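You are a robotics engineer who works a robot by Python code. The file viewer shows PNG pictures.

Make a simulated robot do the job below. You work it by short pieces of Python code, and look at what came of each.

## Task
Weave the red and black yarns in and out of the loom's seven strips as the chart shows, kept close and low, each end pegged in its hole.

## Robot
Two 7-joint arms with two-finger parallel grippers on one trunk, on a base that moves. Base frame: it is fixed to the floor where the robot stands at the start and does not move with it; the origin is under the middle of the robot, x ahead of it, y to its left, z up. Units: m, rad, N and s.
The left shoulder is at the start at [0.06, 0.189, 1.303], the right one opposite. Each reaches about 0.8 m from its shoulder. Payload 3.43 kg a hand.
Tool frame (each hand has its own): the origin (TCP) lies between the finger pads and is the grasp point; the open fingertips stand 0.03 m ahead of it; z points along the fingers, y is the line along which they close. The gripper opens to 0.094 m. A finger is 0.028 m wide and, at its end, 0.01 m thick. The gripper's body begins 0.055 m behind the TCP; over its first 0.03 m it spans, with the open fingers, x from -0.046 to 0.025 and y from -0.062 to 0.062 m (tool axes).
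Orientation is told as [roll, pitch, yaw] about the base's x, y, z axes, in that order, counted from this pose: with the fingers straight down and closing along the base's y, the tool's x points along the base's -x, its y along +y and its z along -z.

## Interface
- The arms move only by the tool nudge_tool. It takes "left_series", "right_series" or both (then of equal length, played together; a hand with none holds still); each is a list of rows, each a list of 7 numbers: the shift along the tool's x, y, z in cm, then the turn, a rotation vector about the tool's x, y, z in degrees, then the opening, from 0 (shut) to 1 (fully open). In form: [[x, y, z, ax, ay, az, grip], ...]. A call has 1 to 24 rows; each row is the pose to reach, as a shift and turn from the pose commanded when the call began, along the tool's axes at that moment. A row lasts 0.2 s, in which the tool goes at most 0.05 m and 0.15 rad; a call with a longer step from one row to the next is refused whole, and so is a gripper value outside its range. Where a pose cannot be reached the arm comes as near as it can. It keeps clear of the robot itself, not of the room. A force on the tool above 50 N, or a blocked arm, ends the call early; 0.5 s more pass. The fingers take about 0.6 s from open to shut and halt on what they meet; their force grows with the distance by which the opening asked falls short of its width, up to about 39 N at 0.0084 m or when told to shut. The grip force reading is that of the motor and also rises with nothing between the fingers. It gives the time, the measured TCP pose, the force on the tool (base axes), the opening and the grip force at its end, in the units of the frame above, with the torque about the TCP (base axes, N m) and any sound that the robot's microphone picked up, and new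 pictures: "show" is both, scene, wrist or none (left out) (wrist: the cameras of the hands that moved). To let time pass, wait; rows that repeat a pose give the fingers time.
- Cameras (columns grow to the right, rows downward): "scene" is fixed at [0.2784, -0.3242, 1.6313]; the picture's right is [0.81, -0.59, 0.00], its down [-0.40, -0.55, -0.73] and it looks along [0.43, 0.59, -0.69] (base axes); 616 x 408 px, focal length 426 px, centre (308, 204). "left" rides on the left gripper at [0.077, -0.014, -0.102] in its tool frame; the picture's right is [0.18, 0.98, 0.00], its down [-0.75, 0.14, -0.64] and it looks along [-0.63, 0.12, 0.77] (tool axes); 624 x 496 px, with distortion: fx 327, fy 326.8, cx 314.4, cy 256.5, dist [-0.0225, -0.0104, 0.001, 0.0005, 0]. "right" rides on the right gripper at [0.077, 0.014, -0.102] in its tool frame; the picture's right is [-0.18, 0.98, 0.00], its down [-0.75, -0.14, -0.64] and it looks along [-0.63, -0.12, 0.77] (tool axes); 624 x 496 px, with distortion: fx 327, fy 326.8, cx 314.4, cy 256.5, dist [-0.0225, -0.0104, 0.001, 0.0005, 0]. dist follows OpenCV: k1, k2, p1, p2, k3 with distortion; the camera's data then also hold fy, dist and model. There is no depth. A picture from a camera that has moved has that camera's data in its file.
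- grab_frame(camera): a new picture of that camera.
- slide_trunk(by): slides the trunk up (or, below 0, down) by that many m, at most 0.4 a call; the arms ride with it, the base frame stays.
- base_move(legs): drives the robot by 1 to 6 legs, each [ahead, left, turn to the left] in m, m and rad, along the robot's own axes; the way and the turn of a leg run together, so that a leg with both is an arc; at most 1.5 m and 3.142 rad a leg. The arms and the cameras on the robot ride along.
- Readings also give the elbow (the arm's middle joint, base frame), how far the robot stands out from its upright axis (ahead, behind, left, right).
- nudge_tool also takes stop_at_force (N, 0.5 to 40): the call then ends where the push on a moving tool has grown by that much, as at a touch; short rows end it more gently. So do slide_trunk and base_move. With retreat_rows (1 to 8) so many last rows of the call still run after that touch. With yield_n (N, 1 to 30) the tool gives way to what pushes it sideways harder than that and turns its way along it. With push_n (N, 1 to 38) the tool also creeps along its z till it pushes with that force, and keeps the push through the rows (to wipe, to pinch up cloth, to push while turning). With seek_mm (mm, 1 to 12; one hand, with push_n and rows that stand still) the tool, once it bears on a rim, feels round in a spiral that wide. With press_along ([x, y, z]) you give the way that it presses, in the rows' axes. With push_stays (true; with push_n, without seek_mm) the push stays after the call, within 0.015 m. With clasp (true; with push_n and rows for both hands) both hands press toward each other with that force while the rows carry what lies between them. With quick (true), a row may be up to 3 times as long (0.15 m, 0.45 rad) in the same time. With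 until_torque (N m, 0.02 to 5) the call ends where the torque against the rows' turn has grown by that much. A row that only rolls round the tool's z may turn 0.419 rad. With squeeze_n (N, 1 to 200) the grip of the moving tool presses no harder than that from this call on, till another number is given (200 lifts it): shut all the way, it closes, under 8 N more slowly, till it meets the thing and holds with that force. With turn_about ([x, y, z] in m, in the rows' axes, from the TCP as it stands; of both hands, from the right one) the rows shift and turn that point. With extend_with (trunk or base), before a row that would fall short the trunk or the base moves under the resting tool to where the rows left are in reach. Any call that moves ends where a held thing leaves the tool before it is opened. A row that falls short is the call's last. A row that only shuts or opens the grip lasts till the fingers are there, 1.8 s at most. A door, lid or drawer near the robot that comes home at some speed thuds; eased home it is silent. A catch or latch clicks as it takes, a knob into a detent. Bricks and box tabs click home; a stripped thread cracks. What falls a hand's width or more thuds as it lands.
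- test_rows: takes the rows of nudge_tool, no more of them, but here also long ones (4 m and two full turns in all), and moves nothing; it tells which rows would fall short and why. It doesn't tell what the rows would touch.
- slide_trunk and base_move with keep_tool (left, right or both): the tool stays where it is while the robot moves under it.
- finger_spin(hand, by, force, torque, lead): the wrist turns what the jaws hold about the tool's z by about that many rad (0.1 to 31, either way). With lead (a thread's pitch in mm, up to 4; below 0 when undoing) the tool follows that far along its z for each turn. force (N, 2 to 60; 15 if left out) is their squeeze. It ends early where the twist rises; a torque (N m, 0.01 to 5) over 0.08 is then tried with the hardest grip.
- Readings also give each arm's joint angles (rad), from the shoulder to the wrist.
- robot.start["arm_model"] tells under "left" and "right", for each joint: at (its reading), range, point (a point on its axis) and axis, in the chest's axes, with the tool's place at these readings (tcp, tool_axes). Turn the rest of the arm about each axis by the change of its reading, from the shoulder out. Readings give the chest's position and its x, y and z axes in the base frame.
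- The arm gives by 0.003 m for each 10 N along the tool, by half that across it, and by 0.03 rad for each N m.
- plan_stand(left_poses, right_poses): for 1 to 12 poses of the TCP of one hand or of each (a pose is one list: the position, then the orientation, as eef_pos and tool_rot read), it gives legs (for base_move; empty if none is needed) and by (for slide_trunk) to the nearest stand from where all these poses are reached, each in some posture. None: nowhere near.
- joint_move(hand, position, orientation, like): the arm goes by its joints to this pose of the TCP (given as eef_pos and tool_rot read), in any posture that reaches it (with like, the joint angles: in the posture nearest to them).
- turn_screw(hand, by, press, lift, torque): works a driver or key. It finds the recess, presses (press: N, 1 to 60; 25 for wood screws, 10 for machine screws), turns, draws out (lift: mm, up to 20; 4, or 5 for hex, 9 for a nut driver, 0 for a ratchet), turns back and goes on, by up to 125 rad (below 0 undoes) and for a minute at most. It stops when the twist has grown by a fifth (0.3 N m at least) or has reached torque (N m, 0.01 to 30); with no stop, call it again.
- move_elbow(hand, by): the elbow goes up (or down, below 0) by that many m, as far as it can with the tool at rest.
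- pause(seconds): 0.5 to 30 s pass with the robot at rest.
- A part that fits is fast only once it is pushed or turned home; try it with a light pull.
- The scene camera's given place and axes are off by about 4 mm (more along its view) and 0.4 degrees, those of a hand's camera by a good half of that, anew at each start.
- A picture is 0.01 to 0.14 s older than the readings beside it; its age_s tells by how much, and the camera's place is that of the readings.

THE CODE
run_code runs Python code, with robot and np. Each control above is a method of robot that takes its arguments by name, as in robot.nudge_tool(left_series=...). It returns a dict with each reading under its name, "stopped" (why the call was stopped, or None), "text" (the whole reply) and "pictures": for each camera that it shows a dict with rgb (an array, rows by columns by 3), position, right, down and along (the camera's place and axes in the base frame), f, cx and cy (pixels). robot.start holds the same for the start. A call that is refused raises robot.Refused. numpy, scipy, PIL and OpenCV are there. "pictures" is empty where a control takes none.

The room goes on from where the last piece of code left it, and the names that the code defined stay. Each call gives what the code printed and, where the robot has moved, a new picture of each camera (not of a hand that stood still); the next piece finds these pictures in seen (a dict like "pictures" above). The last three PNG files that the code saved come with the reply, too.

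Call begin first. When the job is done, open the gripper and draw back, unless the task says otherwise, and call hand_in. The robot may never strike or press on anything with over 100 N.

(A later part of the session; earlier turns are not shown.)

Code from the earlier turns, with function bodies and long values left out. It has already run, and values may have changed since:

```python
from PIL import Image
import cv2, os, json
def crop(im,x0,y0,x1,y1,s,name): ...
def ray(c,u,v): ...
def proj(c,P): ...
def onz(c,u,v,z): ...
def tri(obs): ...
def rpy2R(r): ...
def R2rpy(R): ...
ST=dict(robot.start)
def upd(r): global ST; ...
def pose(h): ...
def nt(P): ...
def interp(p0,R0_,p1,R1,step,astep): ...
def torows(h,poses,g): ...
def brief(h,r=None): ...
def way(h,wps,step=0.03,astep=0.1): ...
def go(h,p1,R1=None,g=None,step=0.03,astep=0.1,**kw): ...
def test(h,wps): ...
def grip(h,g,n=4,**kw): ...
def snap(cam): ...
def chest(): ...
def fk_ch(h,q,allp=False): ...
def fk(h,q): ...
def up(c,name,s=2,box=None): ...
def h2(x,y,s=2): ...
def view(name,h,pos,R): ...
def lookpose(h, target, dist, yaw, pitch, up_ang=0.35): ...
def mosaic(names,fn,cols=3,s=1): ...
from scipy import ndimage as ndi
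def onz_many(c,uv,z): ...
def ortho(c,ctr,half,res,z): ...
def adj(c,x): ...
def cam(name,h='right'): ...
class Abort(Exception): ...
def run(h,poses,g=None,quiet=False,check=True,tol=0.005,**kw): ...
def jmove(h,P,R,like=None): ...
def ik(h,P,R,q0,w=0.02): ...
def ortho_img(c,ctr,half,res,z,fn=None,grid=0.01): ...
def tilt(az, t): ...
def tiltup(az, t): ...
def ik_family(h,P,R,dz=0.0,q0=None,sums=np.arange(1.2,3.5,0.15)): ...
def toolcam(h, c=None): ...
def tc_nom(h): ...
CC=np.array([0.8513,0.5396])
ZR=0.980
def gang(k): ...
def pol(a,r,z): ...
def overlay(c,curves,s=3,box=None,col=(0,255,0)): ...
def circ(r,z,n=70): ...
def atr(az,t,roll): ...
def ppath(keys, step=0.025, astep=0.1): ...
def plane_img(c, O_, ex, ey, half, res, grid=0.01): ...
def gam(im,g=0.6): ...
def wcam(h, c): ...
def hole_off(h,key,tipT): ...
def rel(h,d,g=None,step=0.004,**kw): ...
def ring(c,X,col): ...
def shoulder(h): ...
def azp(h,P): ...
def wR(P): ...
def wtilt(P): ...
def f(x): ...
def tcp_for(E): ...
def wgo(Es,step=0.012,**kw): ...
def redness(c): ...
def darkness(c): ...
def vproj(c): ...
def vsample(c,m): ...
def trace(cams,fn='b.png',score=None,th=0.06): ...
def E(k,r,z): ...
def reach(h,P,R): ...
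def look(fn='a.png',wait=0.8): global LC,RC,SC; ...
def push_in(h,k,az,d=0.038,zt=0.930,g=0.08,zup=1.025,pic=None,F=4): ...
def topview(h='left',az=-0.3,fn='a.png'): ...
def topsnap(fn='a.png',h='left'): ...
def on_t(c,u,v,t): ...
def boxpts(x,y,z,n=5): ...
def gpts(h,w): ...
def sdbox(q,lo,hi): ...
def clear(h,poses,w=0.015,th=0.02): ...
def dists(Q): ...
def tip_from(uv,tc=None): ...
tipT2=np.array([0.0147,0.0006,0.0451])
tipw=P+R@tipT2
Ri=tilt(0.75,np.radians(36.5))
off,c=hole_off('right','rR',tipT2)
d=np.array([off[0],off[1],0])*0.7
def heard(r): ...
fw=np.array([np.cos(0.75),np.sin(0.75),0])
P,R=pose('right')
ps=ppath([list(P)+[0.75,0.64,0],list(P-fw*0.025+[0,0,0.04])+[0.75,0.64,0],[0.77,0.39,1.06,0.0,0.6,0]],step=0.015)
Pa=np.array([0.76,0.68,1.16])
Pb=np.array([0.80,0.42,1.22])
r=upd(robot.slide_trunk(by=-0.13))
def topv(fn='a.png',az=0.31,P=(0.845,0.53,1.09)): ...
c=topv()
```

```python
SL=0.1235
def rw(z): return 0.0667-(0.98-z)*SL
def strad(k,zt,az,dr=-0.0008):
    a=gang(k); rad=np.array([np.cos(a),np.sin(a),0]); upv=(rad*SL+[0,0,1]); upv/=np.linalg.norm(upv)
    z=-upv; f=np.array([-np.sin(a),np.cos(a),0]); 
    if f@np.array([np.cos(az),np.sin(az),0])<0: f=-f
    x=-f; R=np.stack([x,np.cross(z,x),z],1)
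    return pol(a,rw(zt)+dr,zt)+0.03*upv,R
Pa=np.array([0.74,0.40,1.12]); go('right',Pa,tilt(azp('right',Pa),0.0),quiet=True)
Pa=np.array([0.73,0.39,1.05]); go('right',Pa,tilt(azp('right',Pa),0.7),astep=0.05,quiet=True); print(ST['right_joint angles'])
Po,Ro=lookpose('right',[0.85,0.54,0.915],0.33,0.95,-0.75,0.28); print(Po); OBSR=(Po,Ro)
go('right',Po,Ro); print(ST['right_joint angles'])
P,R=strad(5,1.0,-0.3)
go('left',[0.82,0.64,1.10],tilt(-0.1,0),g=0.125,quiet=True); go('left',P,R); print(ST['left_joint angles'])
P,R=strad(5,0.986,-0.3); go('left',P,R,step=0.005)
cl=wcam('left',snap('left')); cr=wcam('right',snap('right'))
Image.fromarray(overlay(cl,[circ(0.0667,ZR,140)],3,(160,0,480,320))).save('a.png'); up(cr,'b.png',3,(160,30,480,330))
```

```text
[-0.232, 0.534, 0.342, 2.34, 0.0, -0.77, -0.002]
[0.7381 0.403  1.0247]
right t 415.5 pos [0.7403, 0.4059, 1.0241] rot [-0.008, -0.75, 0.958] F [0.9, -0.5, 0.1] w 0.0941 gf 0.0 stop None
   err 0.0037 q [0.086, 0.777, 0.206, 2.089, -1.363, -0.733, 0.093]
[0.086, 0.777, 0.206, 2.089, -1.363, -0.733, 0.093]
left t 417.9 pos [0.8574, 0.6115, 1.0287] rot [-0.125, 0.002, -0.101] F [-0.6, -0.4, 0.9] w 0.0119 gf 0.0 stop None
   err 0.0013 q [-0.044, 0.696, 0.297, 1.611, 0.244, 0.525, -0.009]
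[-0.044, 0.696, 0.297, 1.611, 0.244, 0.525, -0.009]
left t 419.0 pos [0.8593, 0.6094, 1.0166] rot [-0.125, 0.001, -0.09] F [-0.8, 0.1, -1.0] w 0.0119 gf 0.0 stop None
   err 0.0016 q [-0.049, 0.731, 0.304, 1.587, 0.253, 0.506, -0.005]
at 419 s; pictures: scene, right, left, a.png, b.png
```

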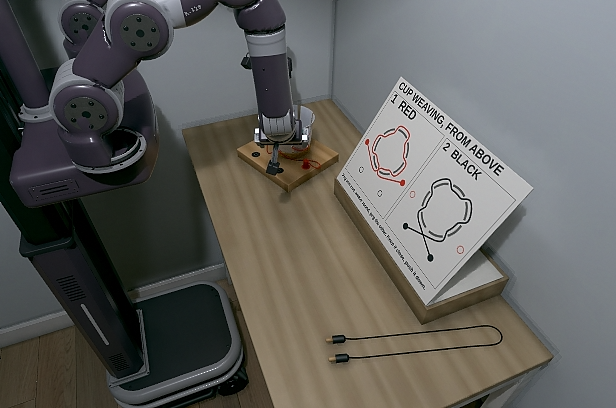

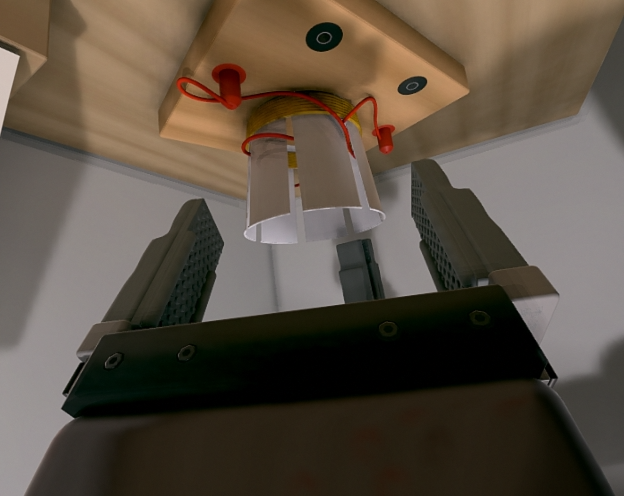

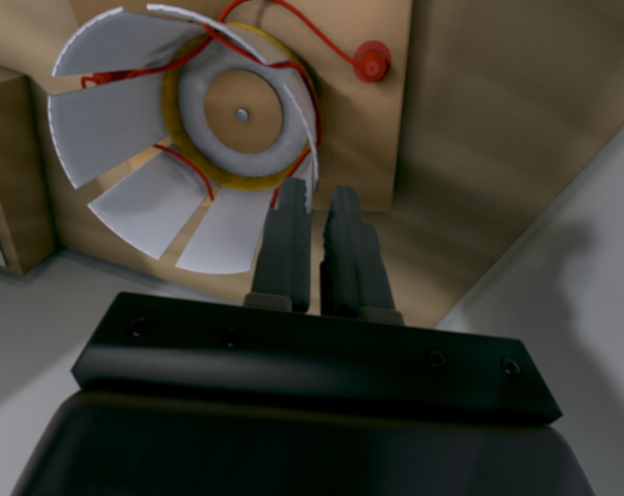

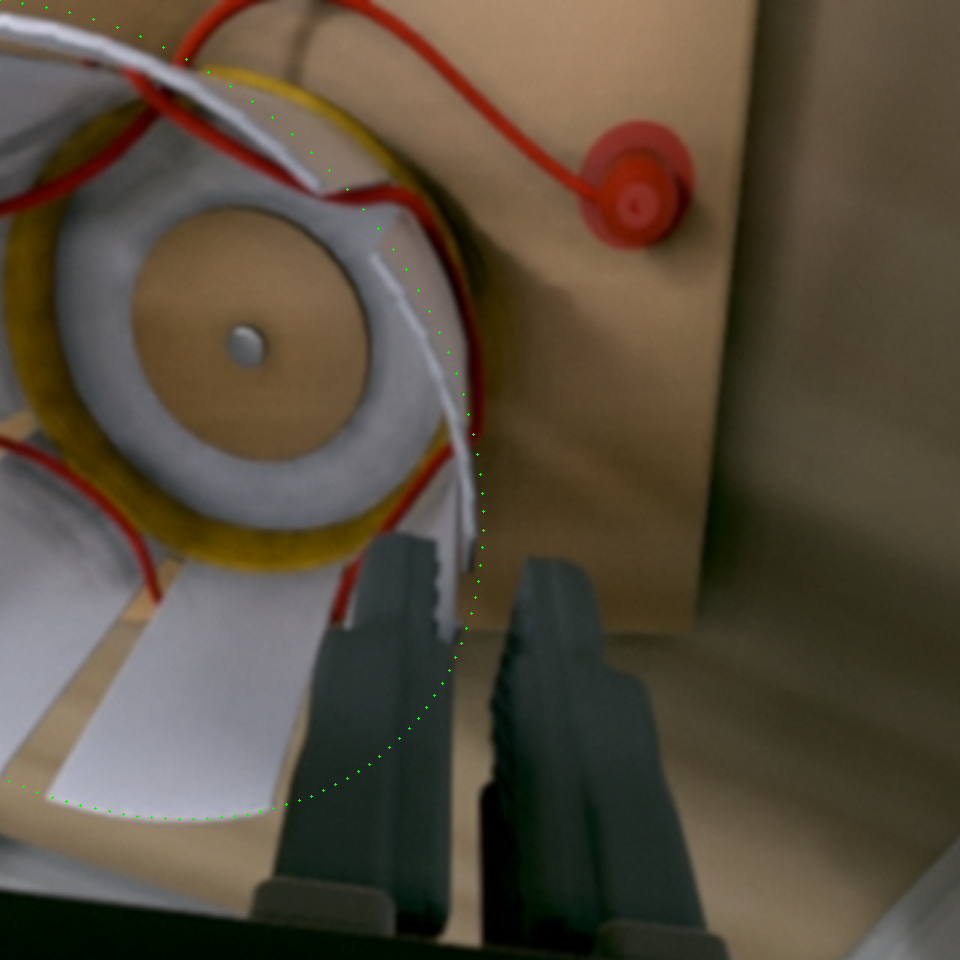

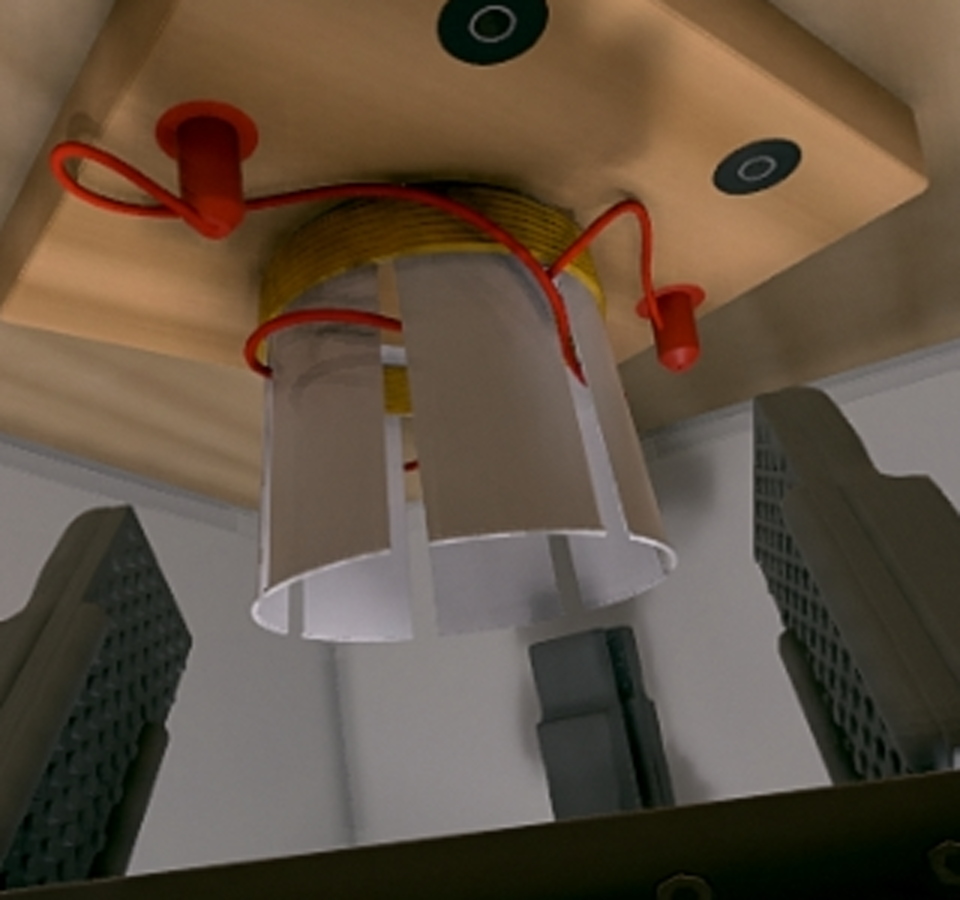

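```python
def rimfit(c):
    g=cv2.GaussianBlur(np.asarray(c['rgb']).astype(np.float32)[...,2],(0,0),0.7)
    A=np.concatenate([np.linspace(gang(k)+0.11,gang(k+1)-0.11,25) for k in range(7)])
    base=np.stack([np.cos(A),np.sin(A),0*A],1); C=np.array([CC[0],CC[1],0.9797])
    def samp(P):
        uv=proj(c,P); ok=(uv[:,0]>2)&(uv[:,0]<621)&(uv[:,1]>2)&(uv[:,1]<290)
        return ndi.map_coordinates(g,[uv[:,1],uv[:,0]],order=1,mode='nearest'),ok
    def sc(d):
        a,ok=samp(C+d+base*0.0664); b,_=samp(C+d+base*0.0682); e,_=samp(C+d+base*0.0646)
        return np.sum(np.clip(a-np.maximum(b,e),0,25)[ok]+0.3*np.clip(a-b,0,40)[ok])
    best=max(((sc(np.array([x,y,z])),(x,y,z)) for x in np.arange(-0.004,0.0041,0.0005) for y in np.arange(-0.004,0.0041,0.0005) for z in (-0.002,-0.001,0,0.001,0.002)))
    return np.array(best[1]),best[0]
d,s_=rimfit(cl); print(d,s_)
Image.fromarray(overlay(cl,[circ(0.0664,0.9797,140)+d],3,(30,0,350,320))).save('c.png')
def slide(h,k,az,d,zend=0.8995,F=4):
    P,R=strad(k,0.97,az); r=go(h,P+d,R,step=0.002,stop_at_force=F,quiet=True)
    if r['stopped']: return r
    P,R=strad(k,0.93,az); r=go(h,P+d,R,step=0.004,stop_at_force=F,quiet=True)
    if r['stopped']: return r
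    P,R=strad(k,zend,az); r=go(h,P+d,R,step=0.002,stop_at_force=F)
    return r
r=slide('left',5,-0.3,d)
up(snap('left'),'a.png',3,(160,0,480,320))
```

```text
[ 0.002 -0.002 -0.002] 4277.675
left t 427.3 pos [0.8604, 0.5995, 0.9363] rot [-0.123, 0.002, -0.095] F [-0.1, -1.7, -0.7] w 0.012 gf 0.6 stop stopped in row 15 (left hand): the force on the tool changed by as much as was asked; the commanded pose now lies on the row's line, as far along as the tool got
   err 0.0095 q [-0.072, 0.935, 0.351, 1.45, 0.318, 0.393, -0.058]
at 427 s; pictures: scene, left, c.png, a.png
```

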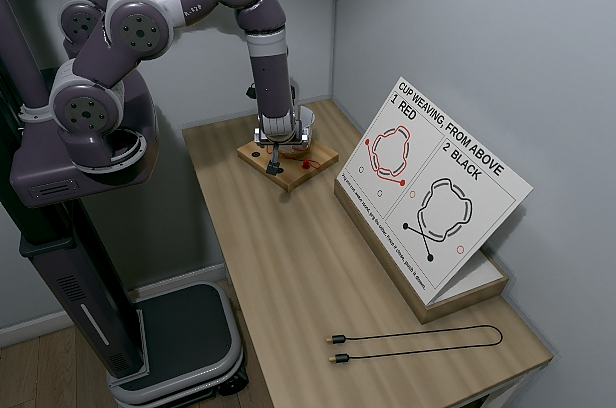

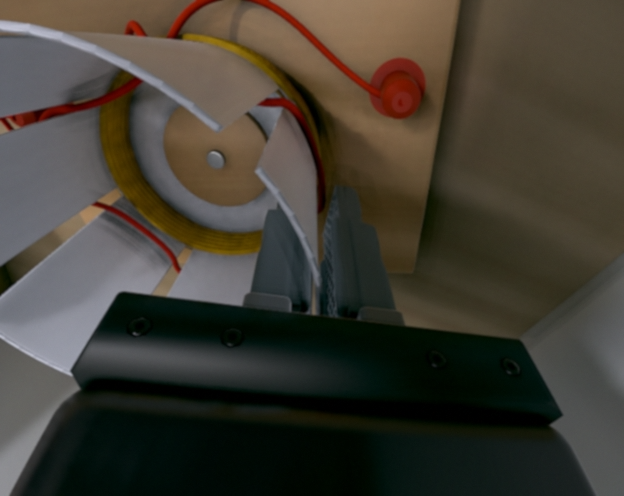

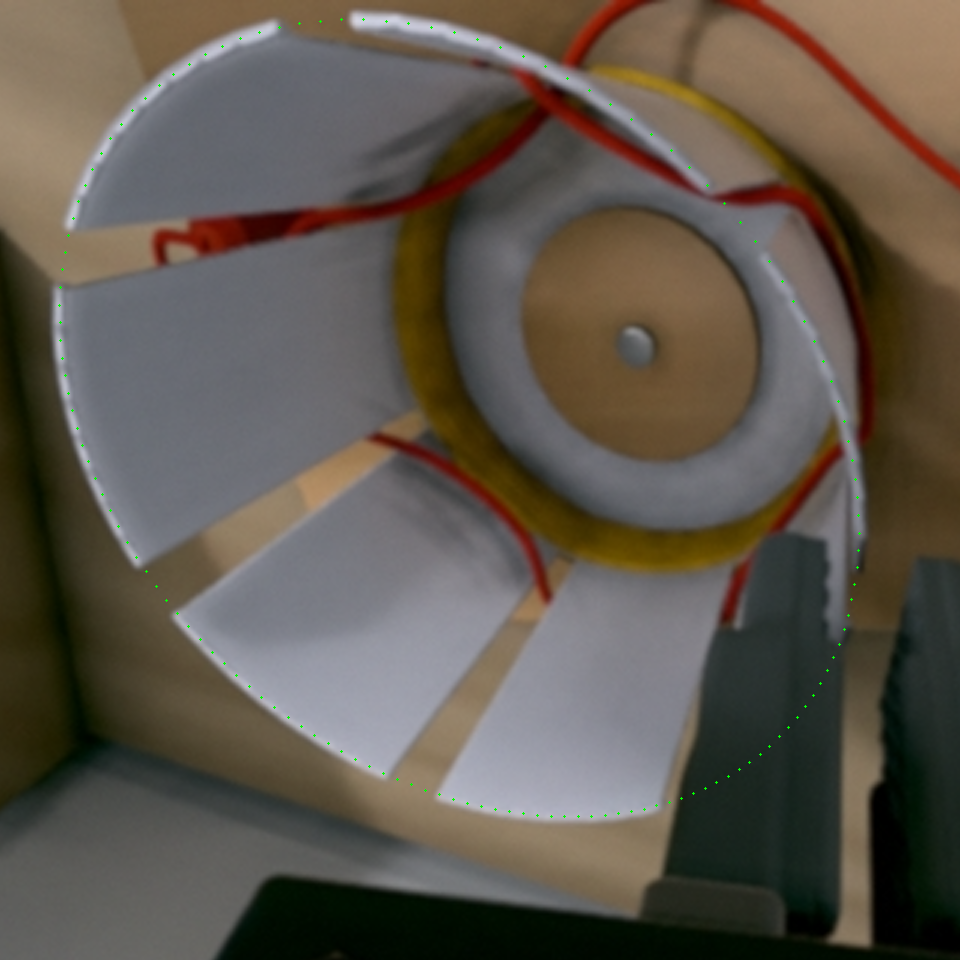

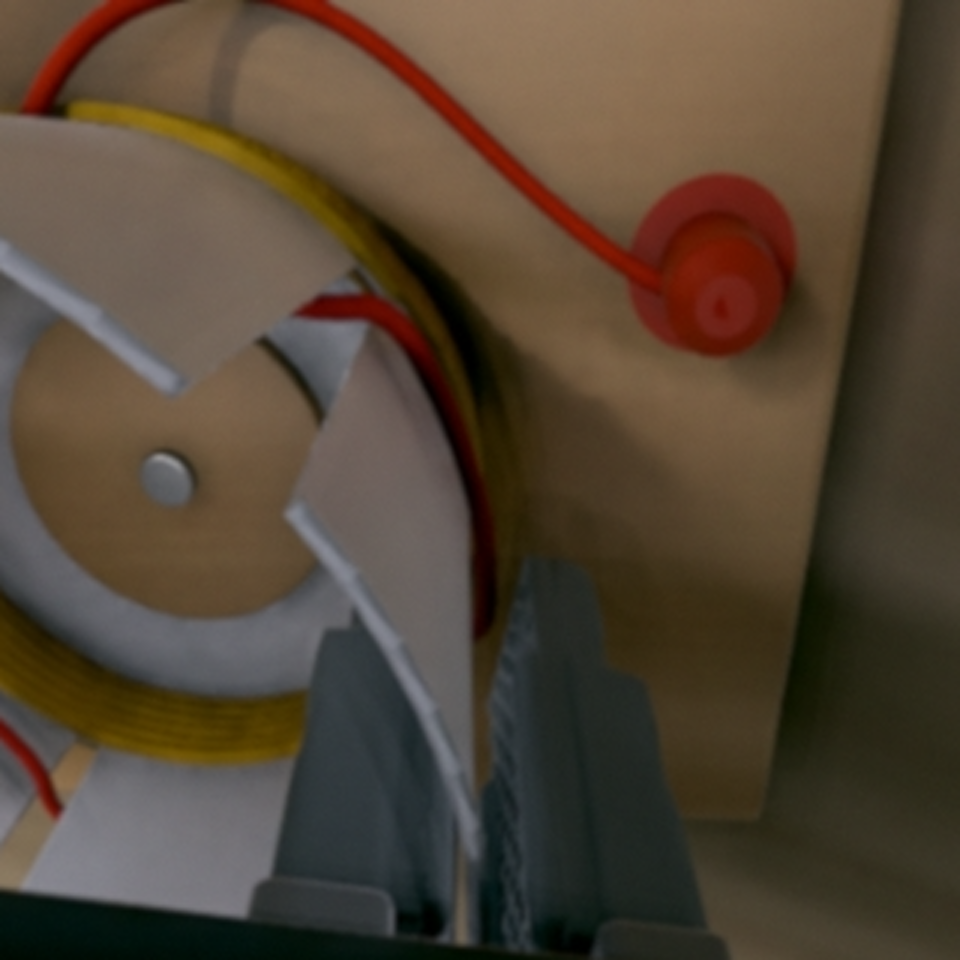

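```python
cr=wcam('right',snap('right')); up(cr,'a.png',5,(220,90,420,290))
print(r['left_ft_torque'])
```

```text
[-0.01, 0.03, -0.03]
at 427 s; pictures: a.png
```

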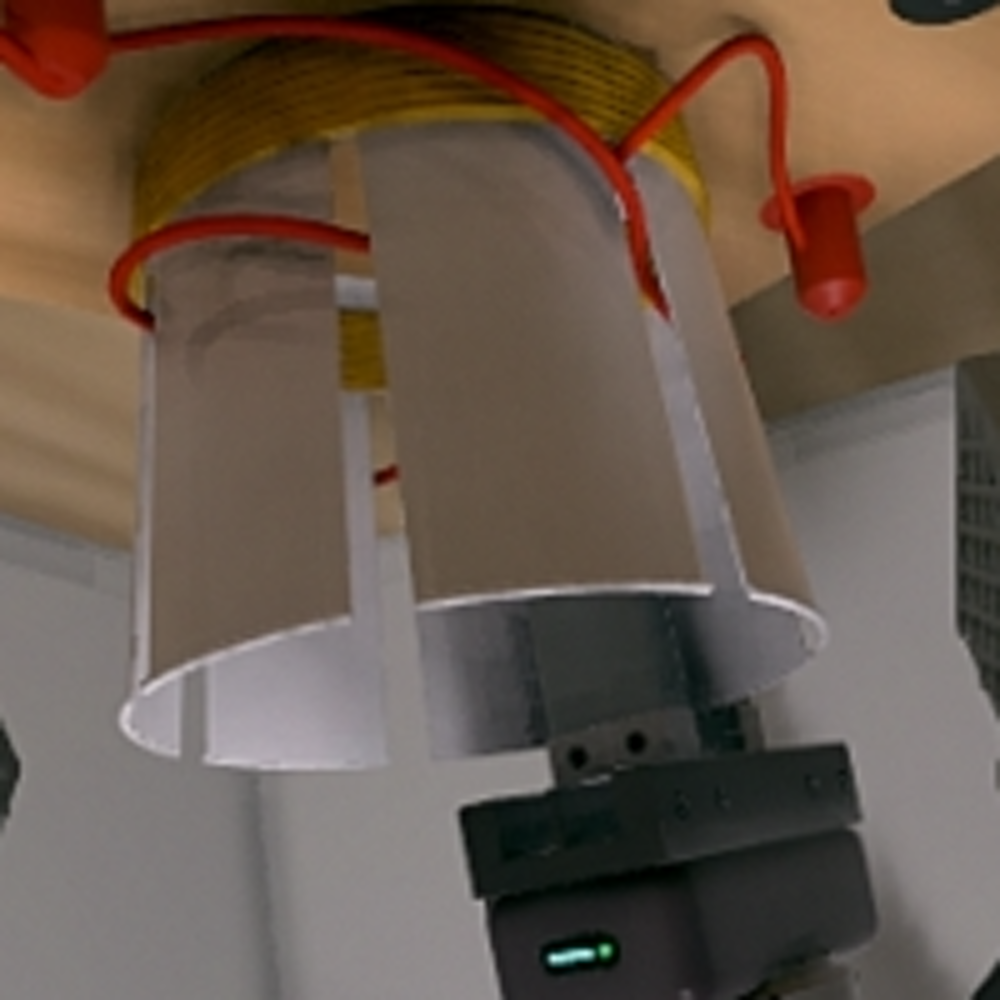

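```python
P,R=pose('left'); rad=np.array([np.cos(gang(5)),np.sin(gang(5)),0])
for i in range(5):
    r=go('left',pose('left')[0]+R[:,2]*0.0015+(rad*0.0008 if i==0 else 0),pose('left')[1],quiet=True,check=False)
    r=upd(robot.pause(seconds=0.5)); print(r['left_eef_pos'],r['left_force'],r['left_ft_torque'],r['left_gripper_force'])
    if np.linalg.norm(r['left_force'])>5 or r['left_eef_pos'][2]<0.9295: break
def unslide(h,k,az,d,g=0.24):
    P,R=pose(h); go(h,P-R[:,2]*0.002,R,g=g,quiet=True,check=False)
    P,R=strad(k,1.0,az); go(h,P+d,R,step=0.015,quiet=True)
unslide('left',5,-0.3,d)
up(snap('left'),'a.png',3,(30,0,400,320))
```

```text
[0.8604, 0.5997, 0.9362] [0.0, -3.4, 1.3] [-0.01, 0.01, -0.06] 2.0
[0.8593, 0.5991, 0.9328] [-0.6, -1.9, 1.2] [-0.02, 0.0, -0.04] 0.9
[0.8592, 0.5983, 0.9302] [-0.4, -1.6, -0.9] [-0.03, 0.02, 0.01] 0.7
[0.8593, 0.5987, 0.9306] [1.3, -2.7, 1.5] [-0.01, 0.02, 0.05] 1.1
[0.8593, 0.5993, 0.9293] [-0.8, -1.7, 1.0] [0.02, 0.0, 0.02] 0.4
at 435 s; pictures: scene, left, a.png
```

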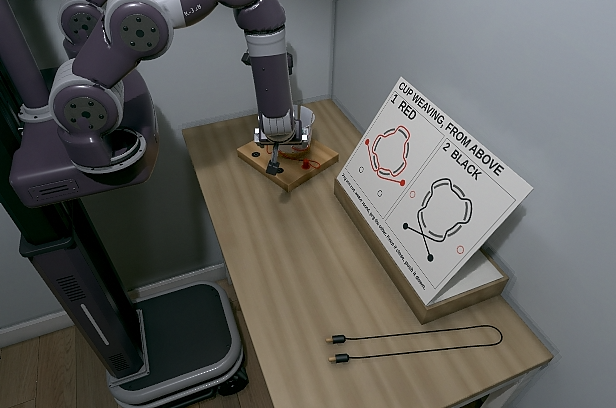

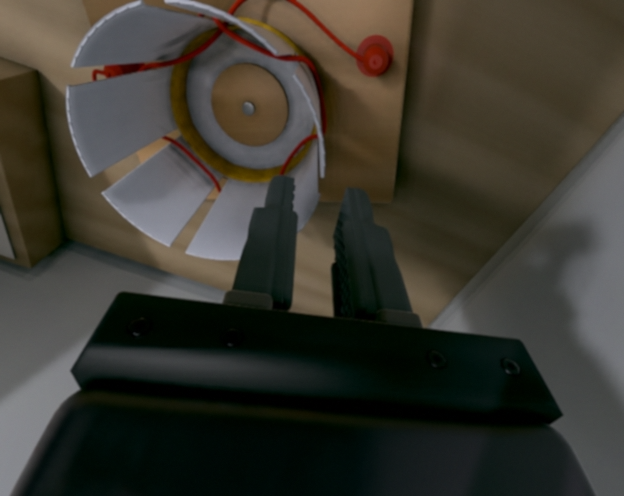

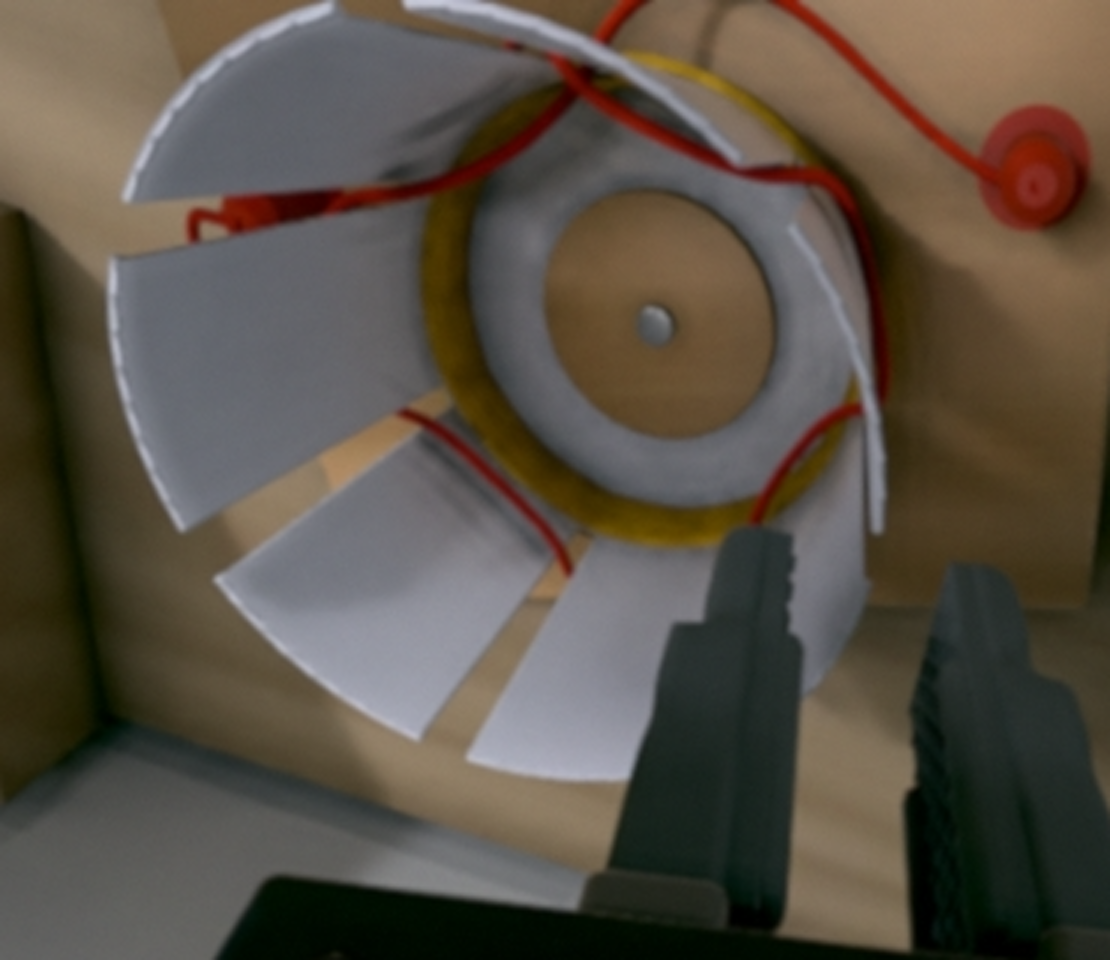

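```python
print(pose('left'),pose('right'))
```

```text
(array([0.8609, 0.6076, 1.0271]), array([[-0.9956,  0.093 , -0.0124],
       [ 0.0939,  0.9882, -0.1211],
       [ 0.001 , -0.1217, -0.9926]])) (array([0.7386, 0.4042, 1.0237]), array([[-0.4218, -0.8131,  0.4011],
       [-0.5962,  0.5821,  0.553 ],
       [-0.6831, -0.0058, -0.7303]]))
at 435 s; pictures: none, as the robot has not moved
```

```python
look('a.png',wait=0)
up(RC,'b.png',2); up(LC,'c.png',2)
```

```text
at 435 s; pictures: a.png, b.png, c.png
```

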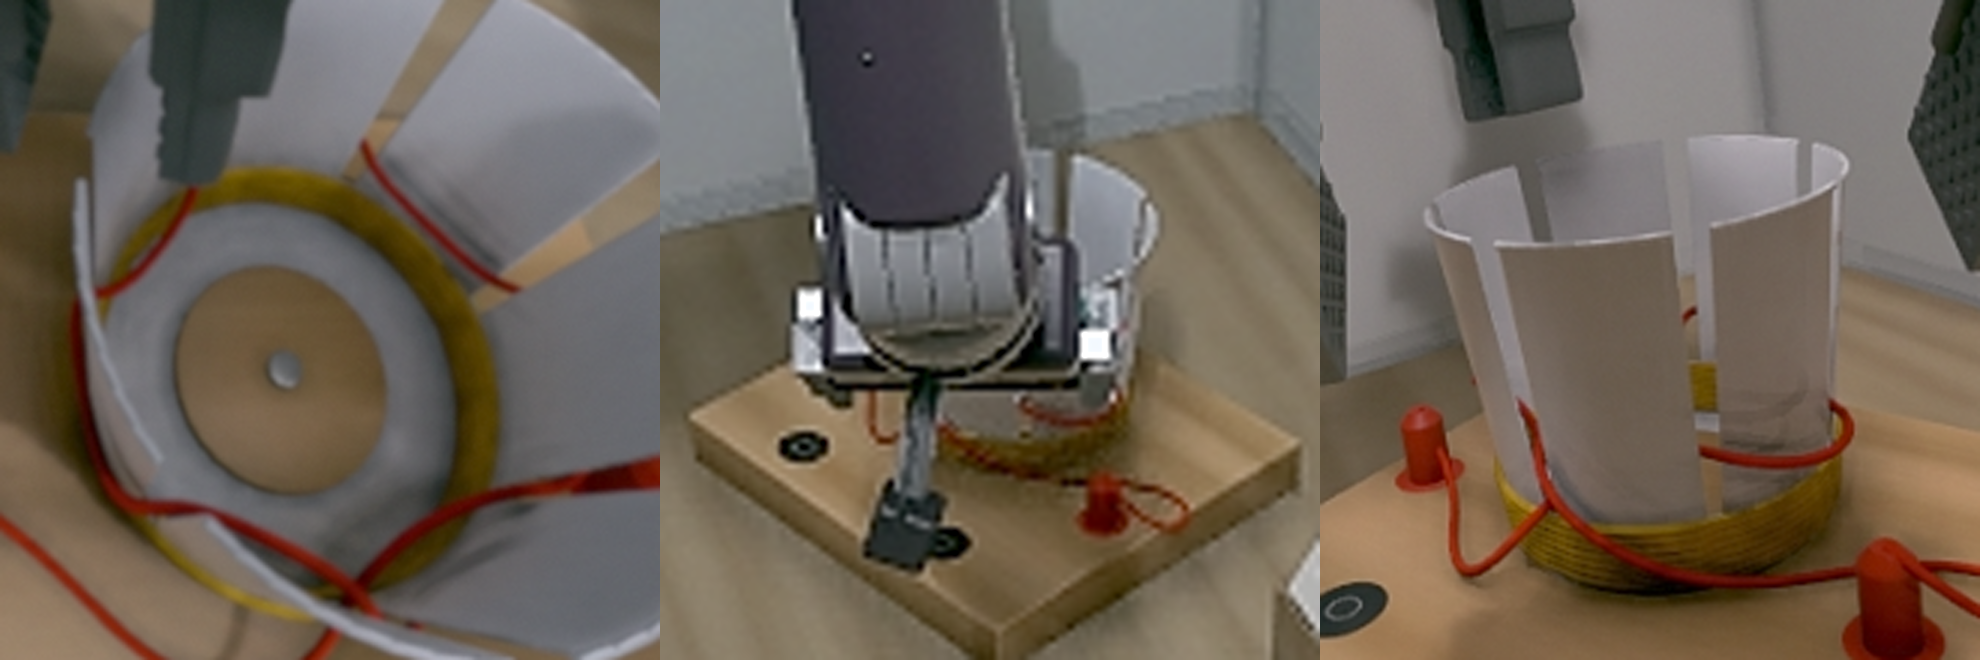

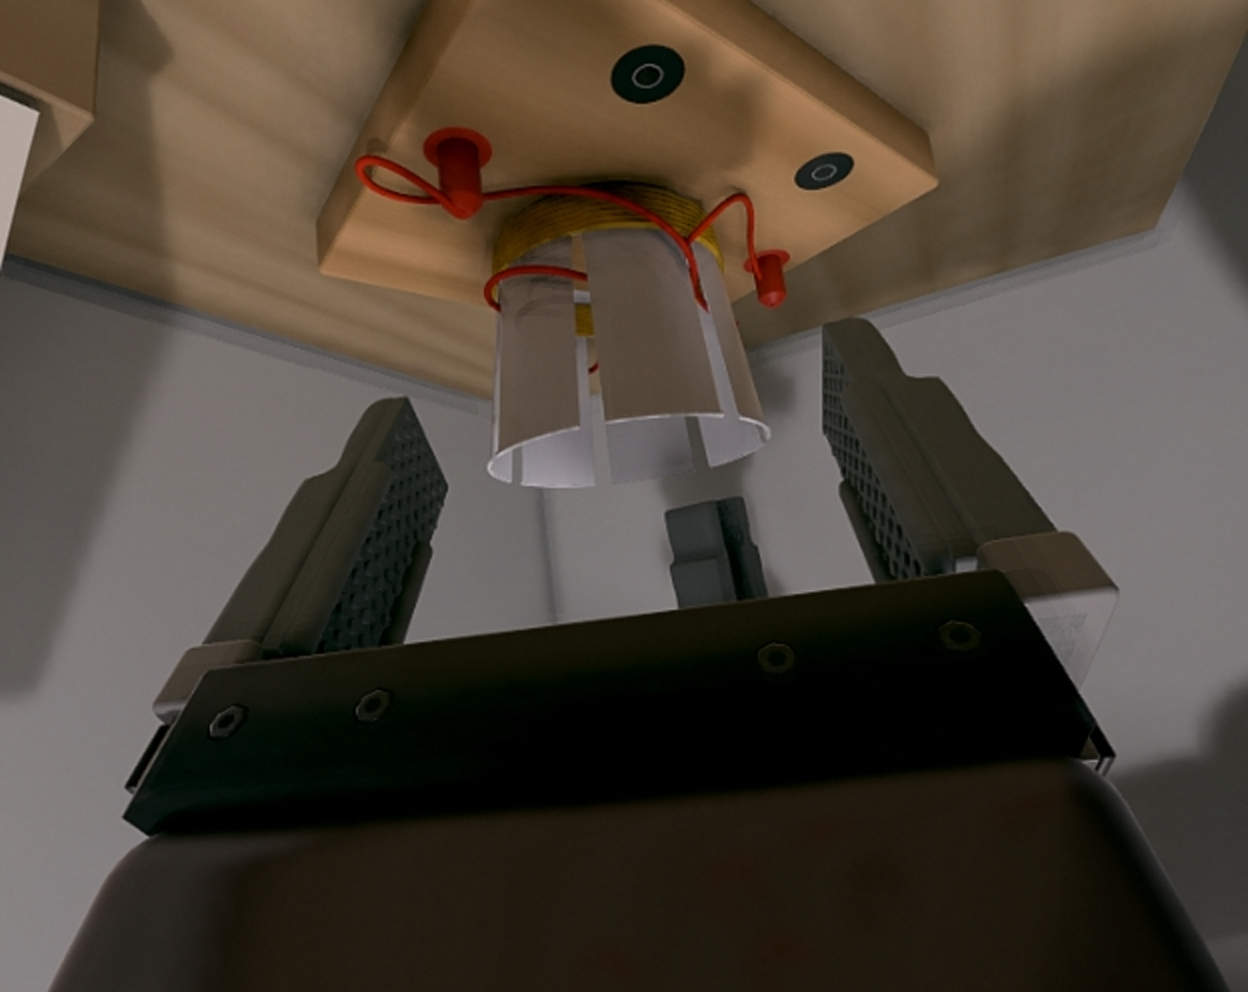

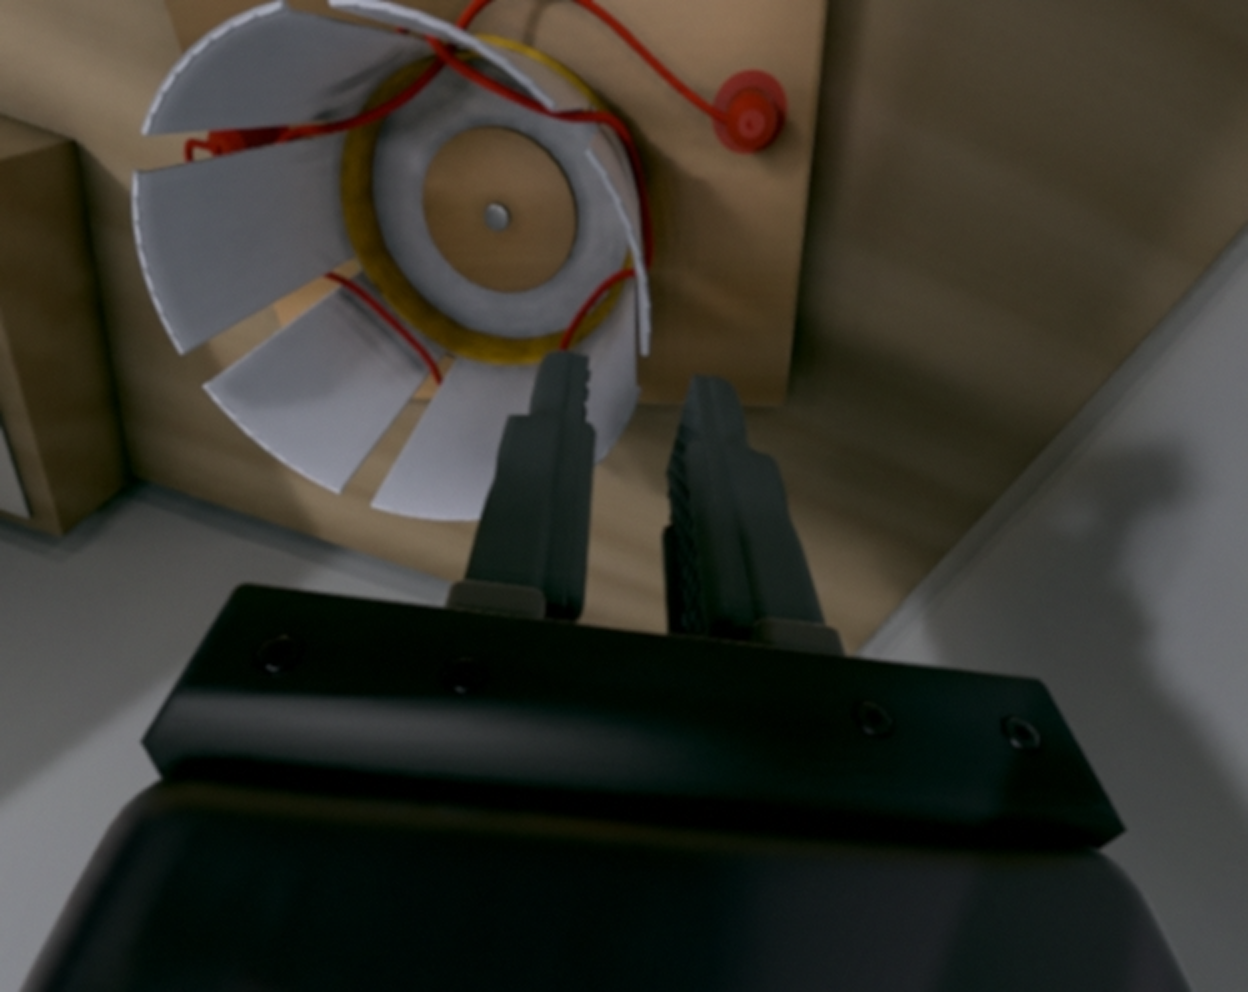

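```python
AZH={0:-83,4:-57,1:-31,5:-5,2:20,6:46,3:72}
def above(k,g=0.14,h='left'):
    az=np.radians(AZH[k]); P,R=strad(k,1.0,az)
    go(h,P+[0,0,0.01],R,g=g,step=0.02,astep=0.1,quiet=True)
    P,R=strad(k,0.986,az); go(h,P,R,step=0.008,quiet=True); upd(robot.pause(seconds=0.5))
    c=wcam(h,snap(h)); d,s=rimfit(c); print('rimfit',d,s,'pose err',pose(h)[0]-P,'q',ST[h+'_joint angles']); return d,c
def slide2(k,d,zend=0.8995,h='left',F=5):
    az=np.radians(AZH[k])
    for z,st in((0.972,0.002),(0.945,0.004),(0.925,0.004),(zend,0.002)):
        P,R=strad(k,z,az); r=go(h,P+d,R,step=st,stop_at_force=F,quiet=True)
        a=gang(k); f=np.array(ST[h+'_force']); print(z,'F rad,tan,z',np.round([f[0]*np.cos(a)+f[1]*np.sin(a),-f[0]*np.sin(a)+f[1]*np.cos(a),f[2]],1),'tipz',round((pose(h)[0]+0.03*pose(h)[1][:,2])[2],4))
        if r['stopped']: return r
    return r
d,c=above(4); up(c,'a.png',2)
look('b.png',wait=0)
```

```text
rimfit [ 0.002  -0.0005 -0.002 ] 4052.665 pose err [-0.0007  0.0015 -0.003 ] q [-0.086, 0.974, 0.19, 1.211, 0.136, 0.843, -0.745]
at 440 s; pictures: scene, left, a.png, b.png
```

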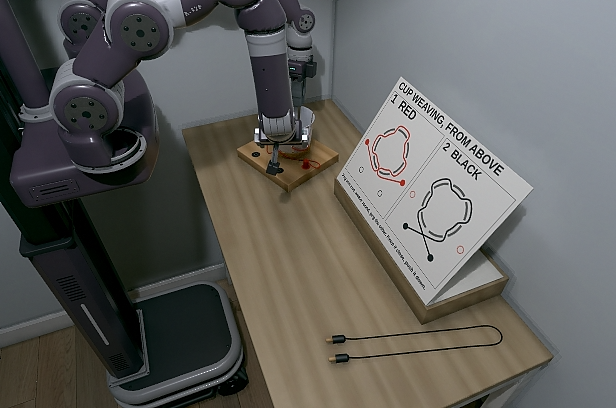

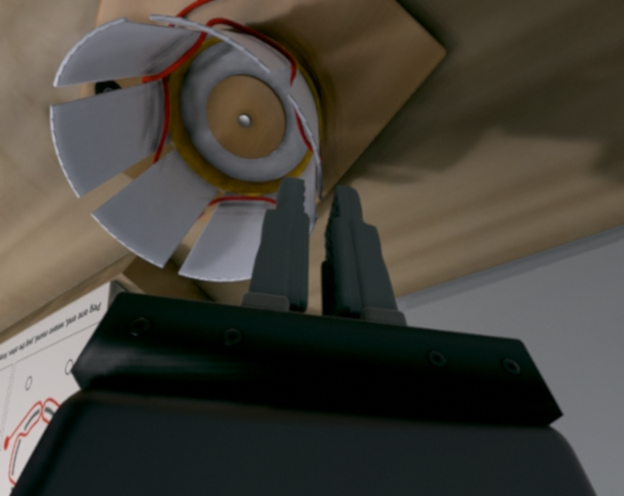

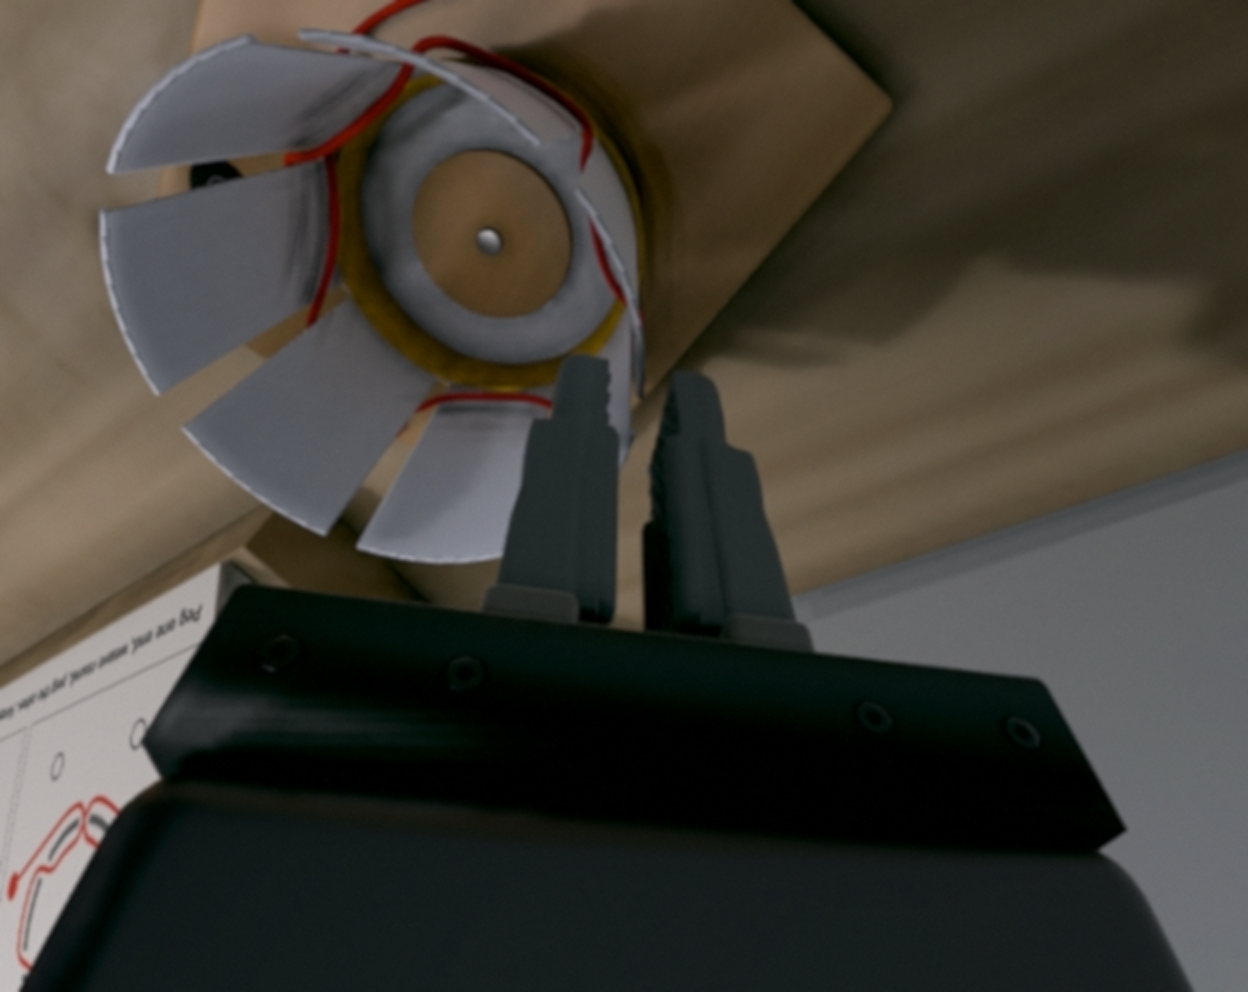

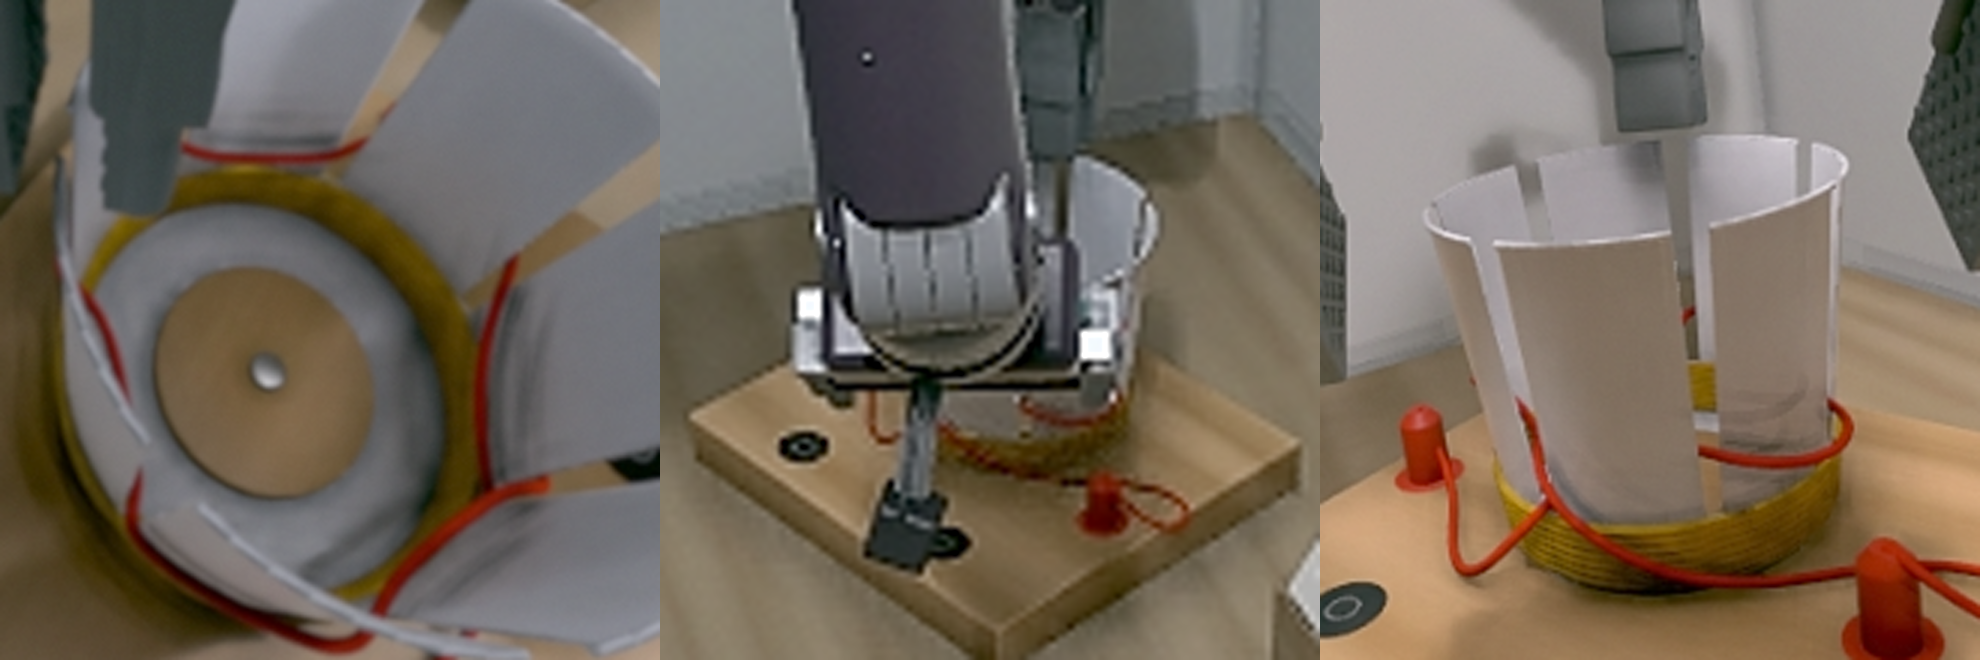

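```python
d[2]=0
r=slide2(4,d*0.7)
look('a.png',wait=0.5); up(LC,'b.png',2)
```

```text
0.972 F rad,tan,z [-0.5 -0.5  0.1] tipz 0.9739
0.945 F rad,tan,z [ 0.5 -0.8  0. ] tipz 0.9445
0.925 F rad,tan,z [0.6 0.4 0.7] tipz 0.9274
0.8995 F rad,tan,z [0.1 0.1 0.5] tipz 0.898
at 448 s; pictures: scene, left, a.png, b.png
```

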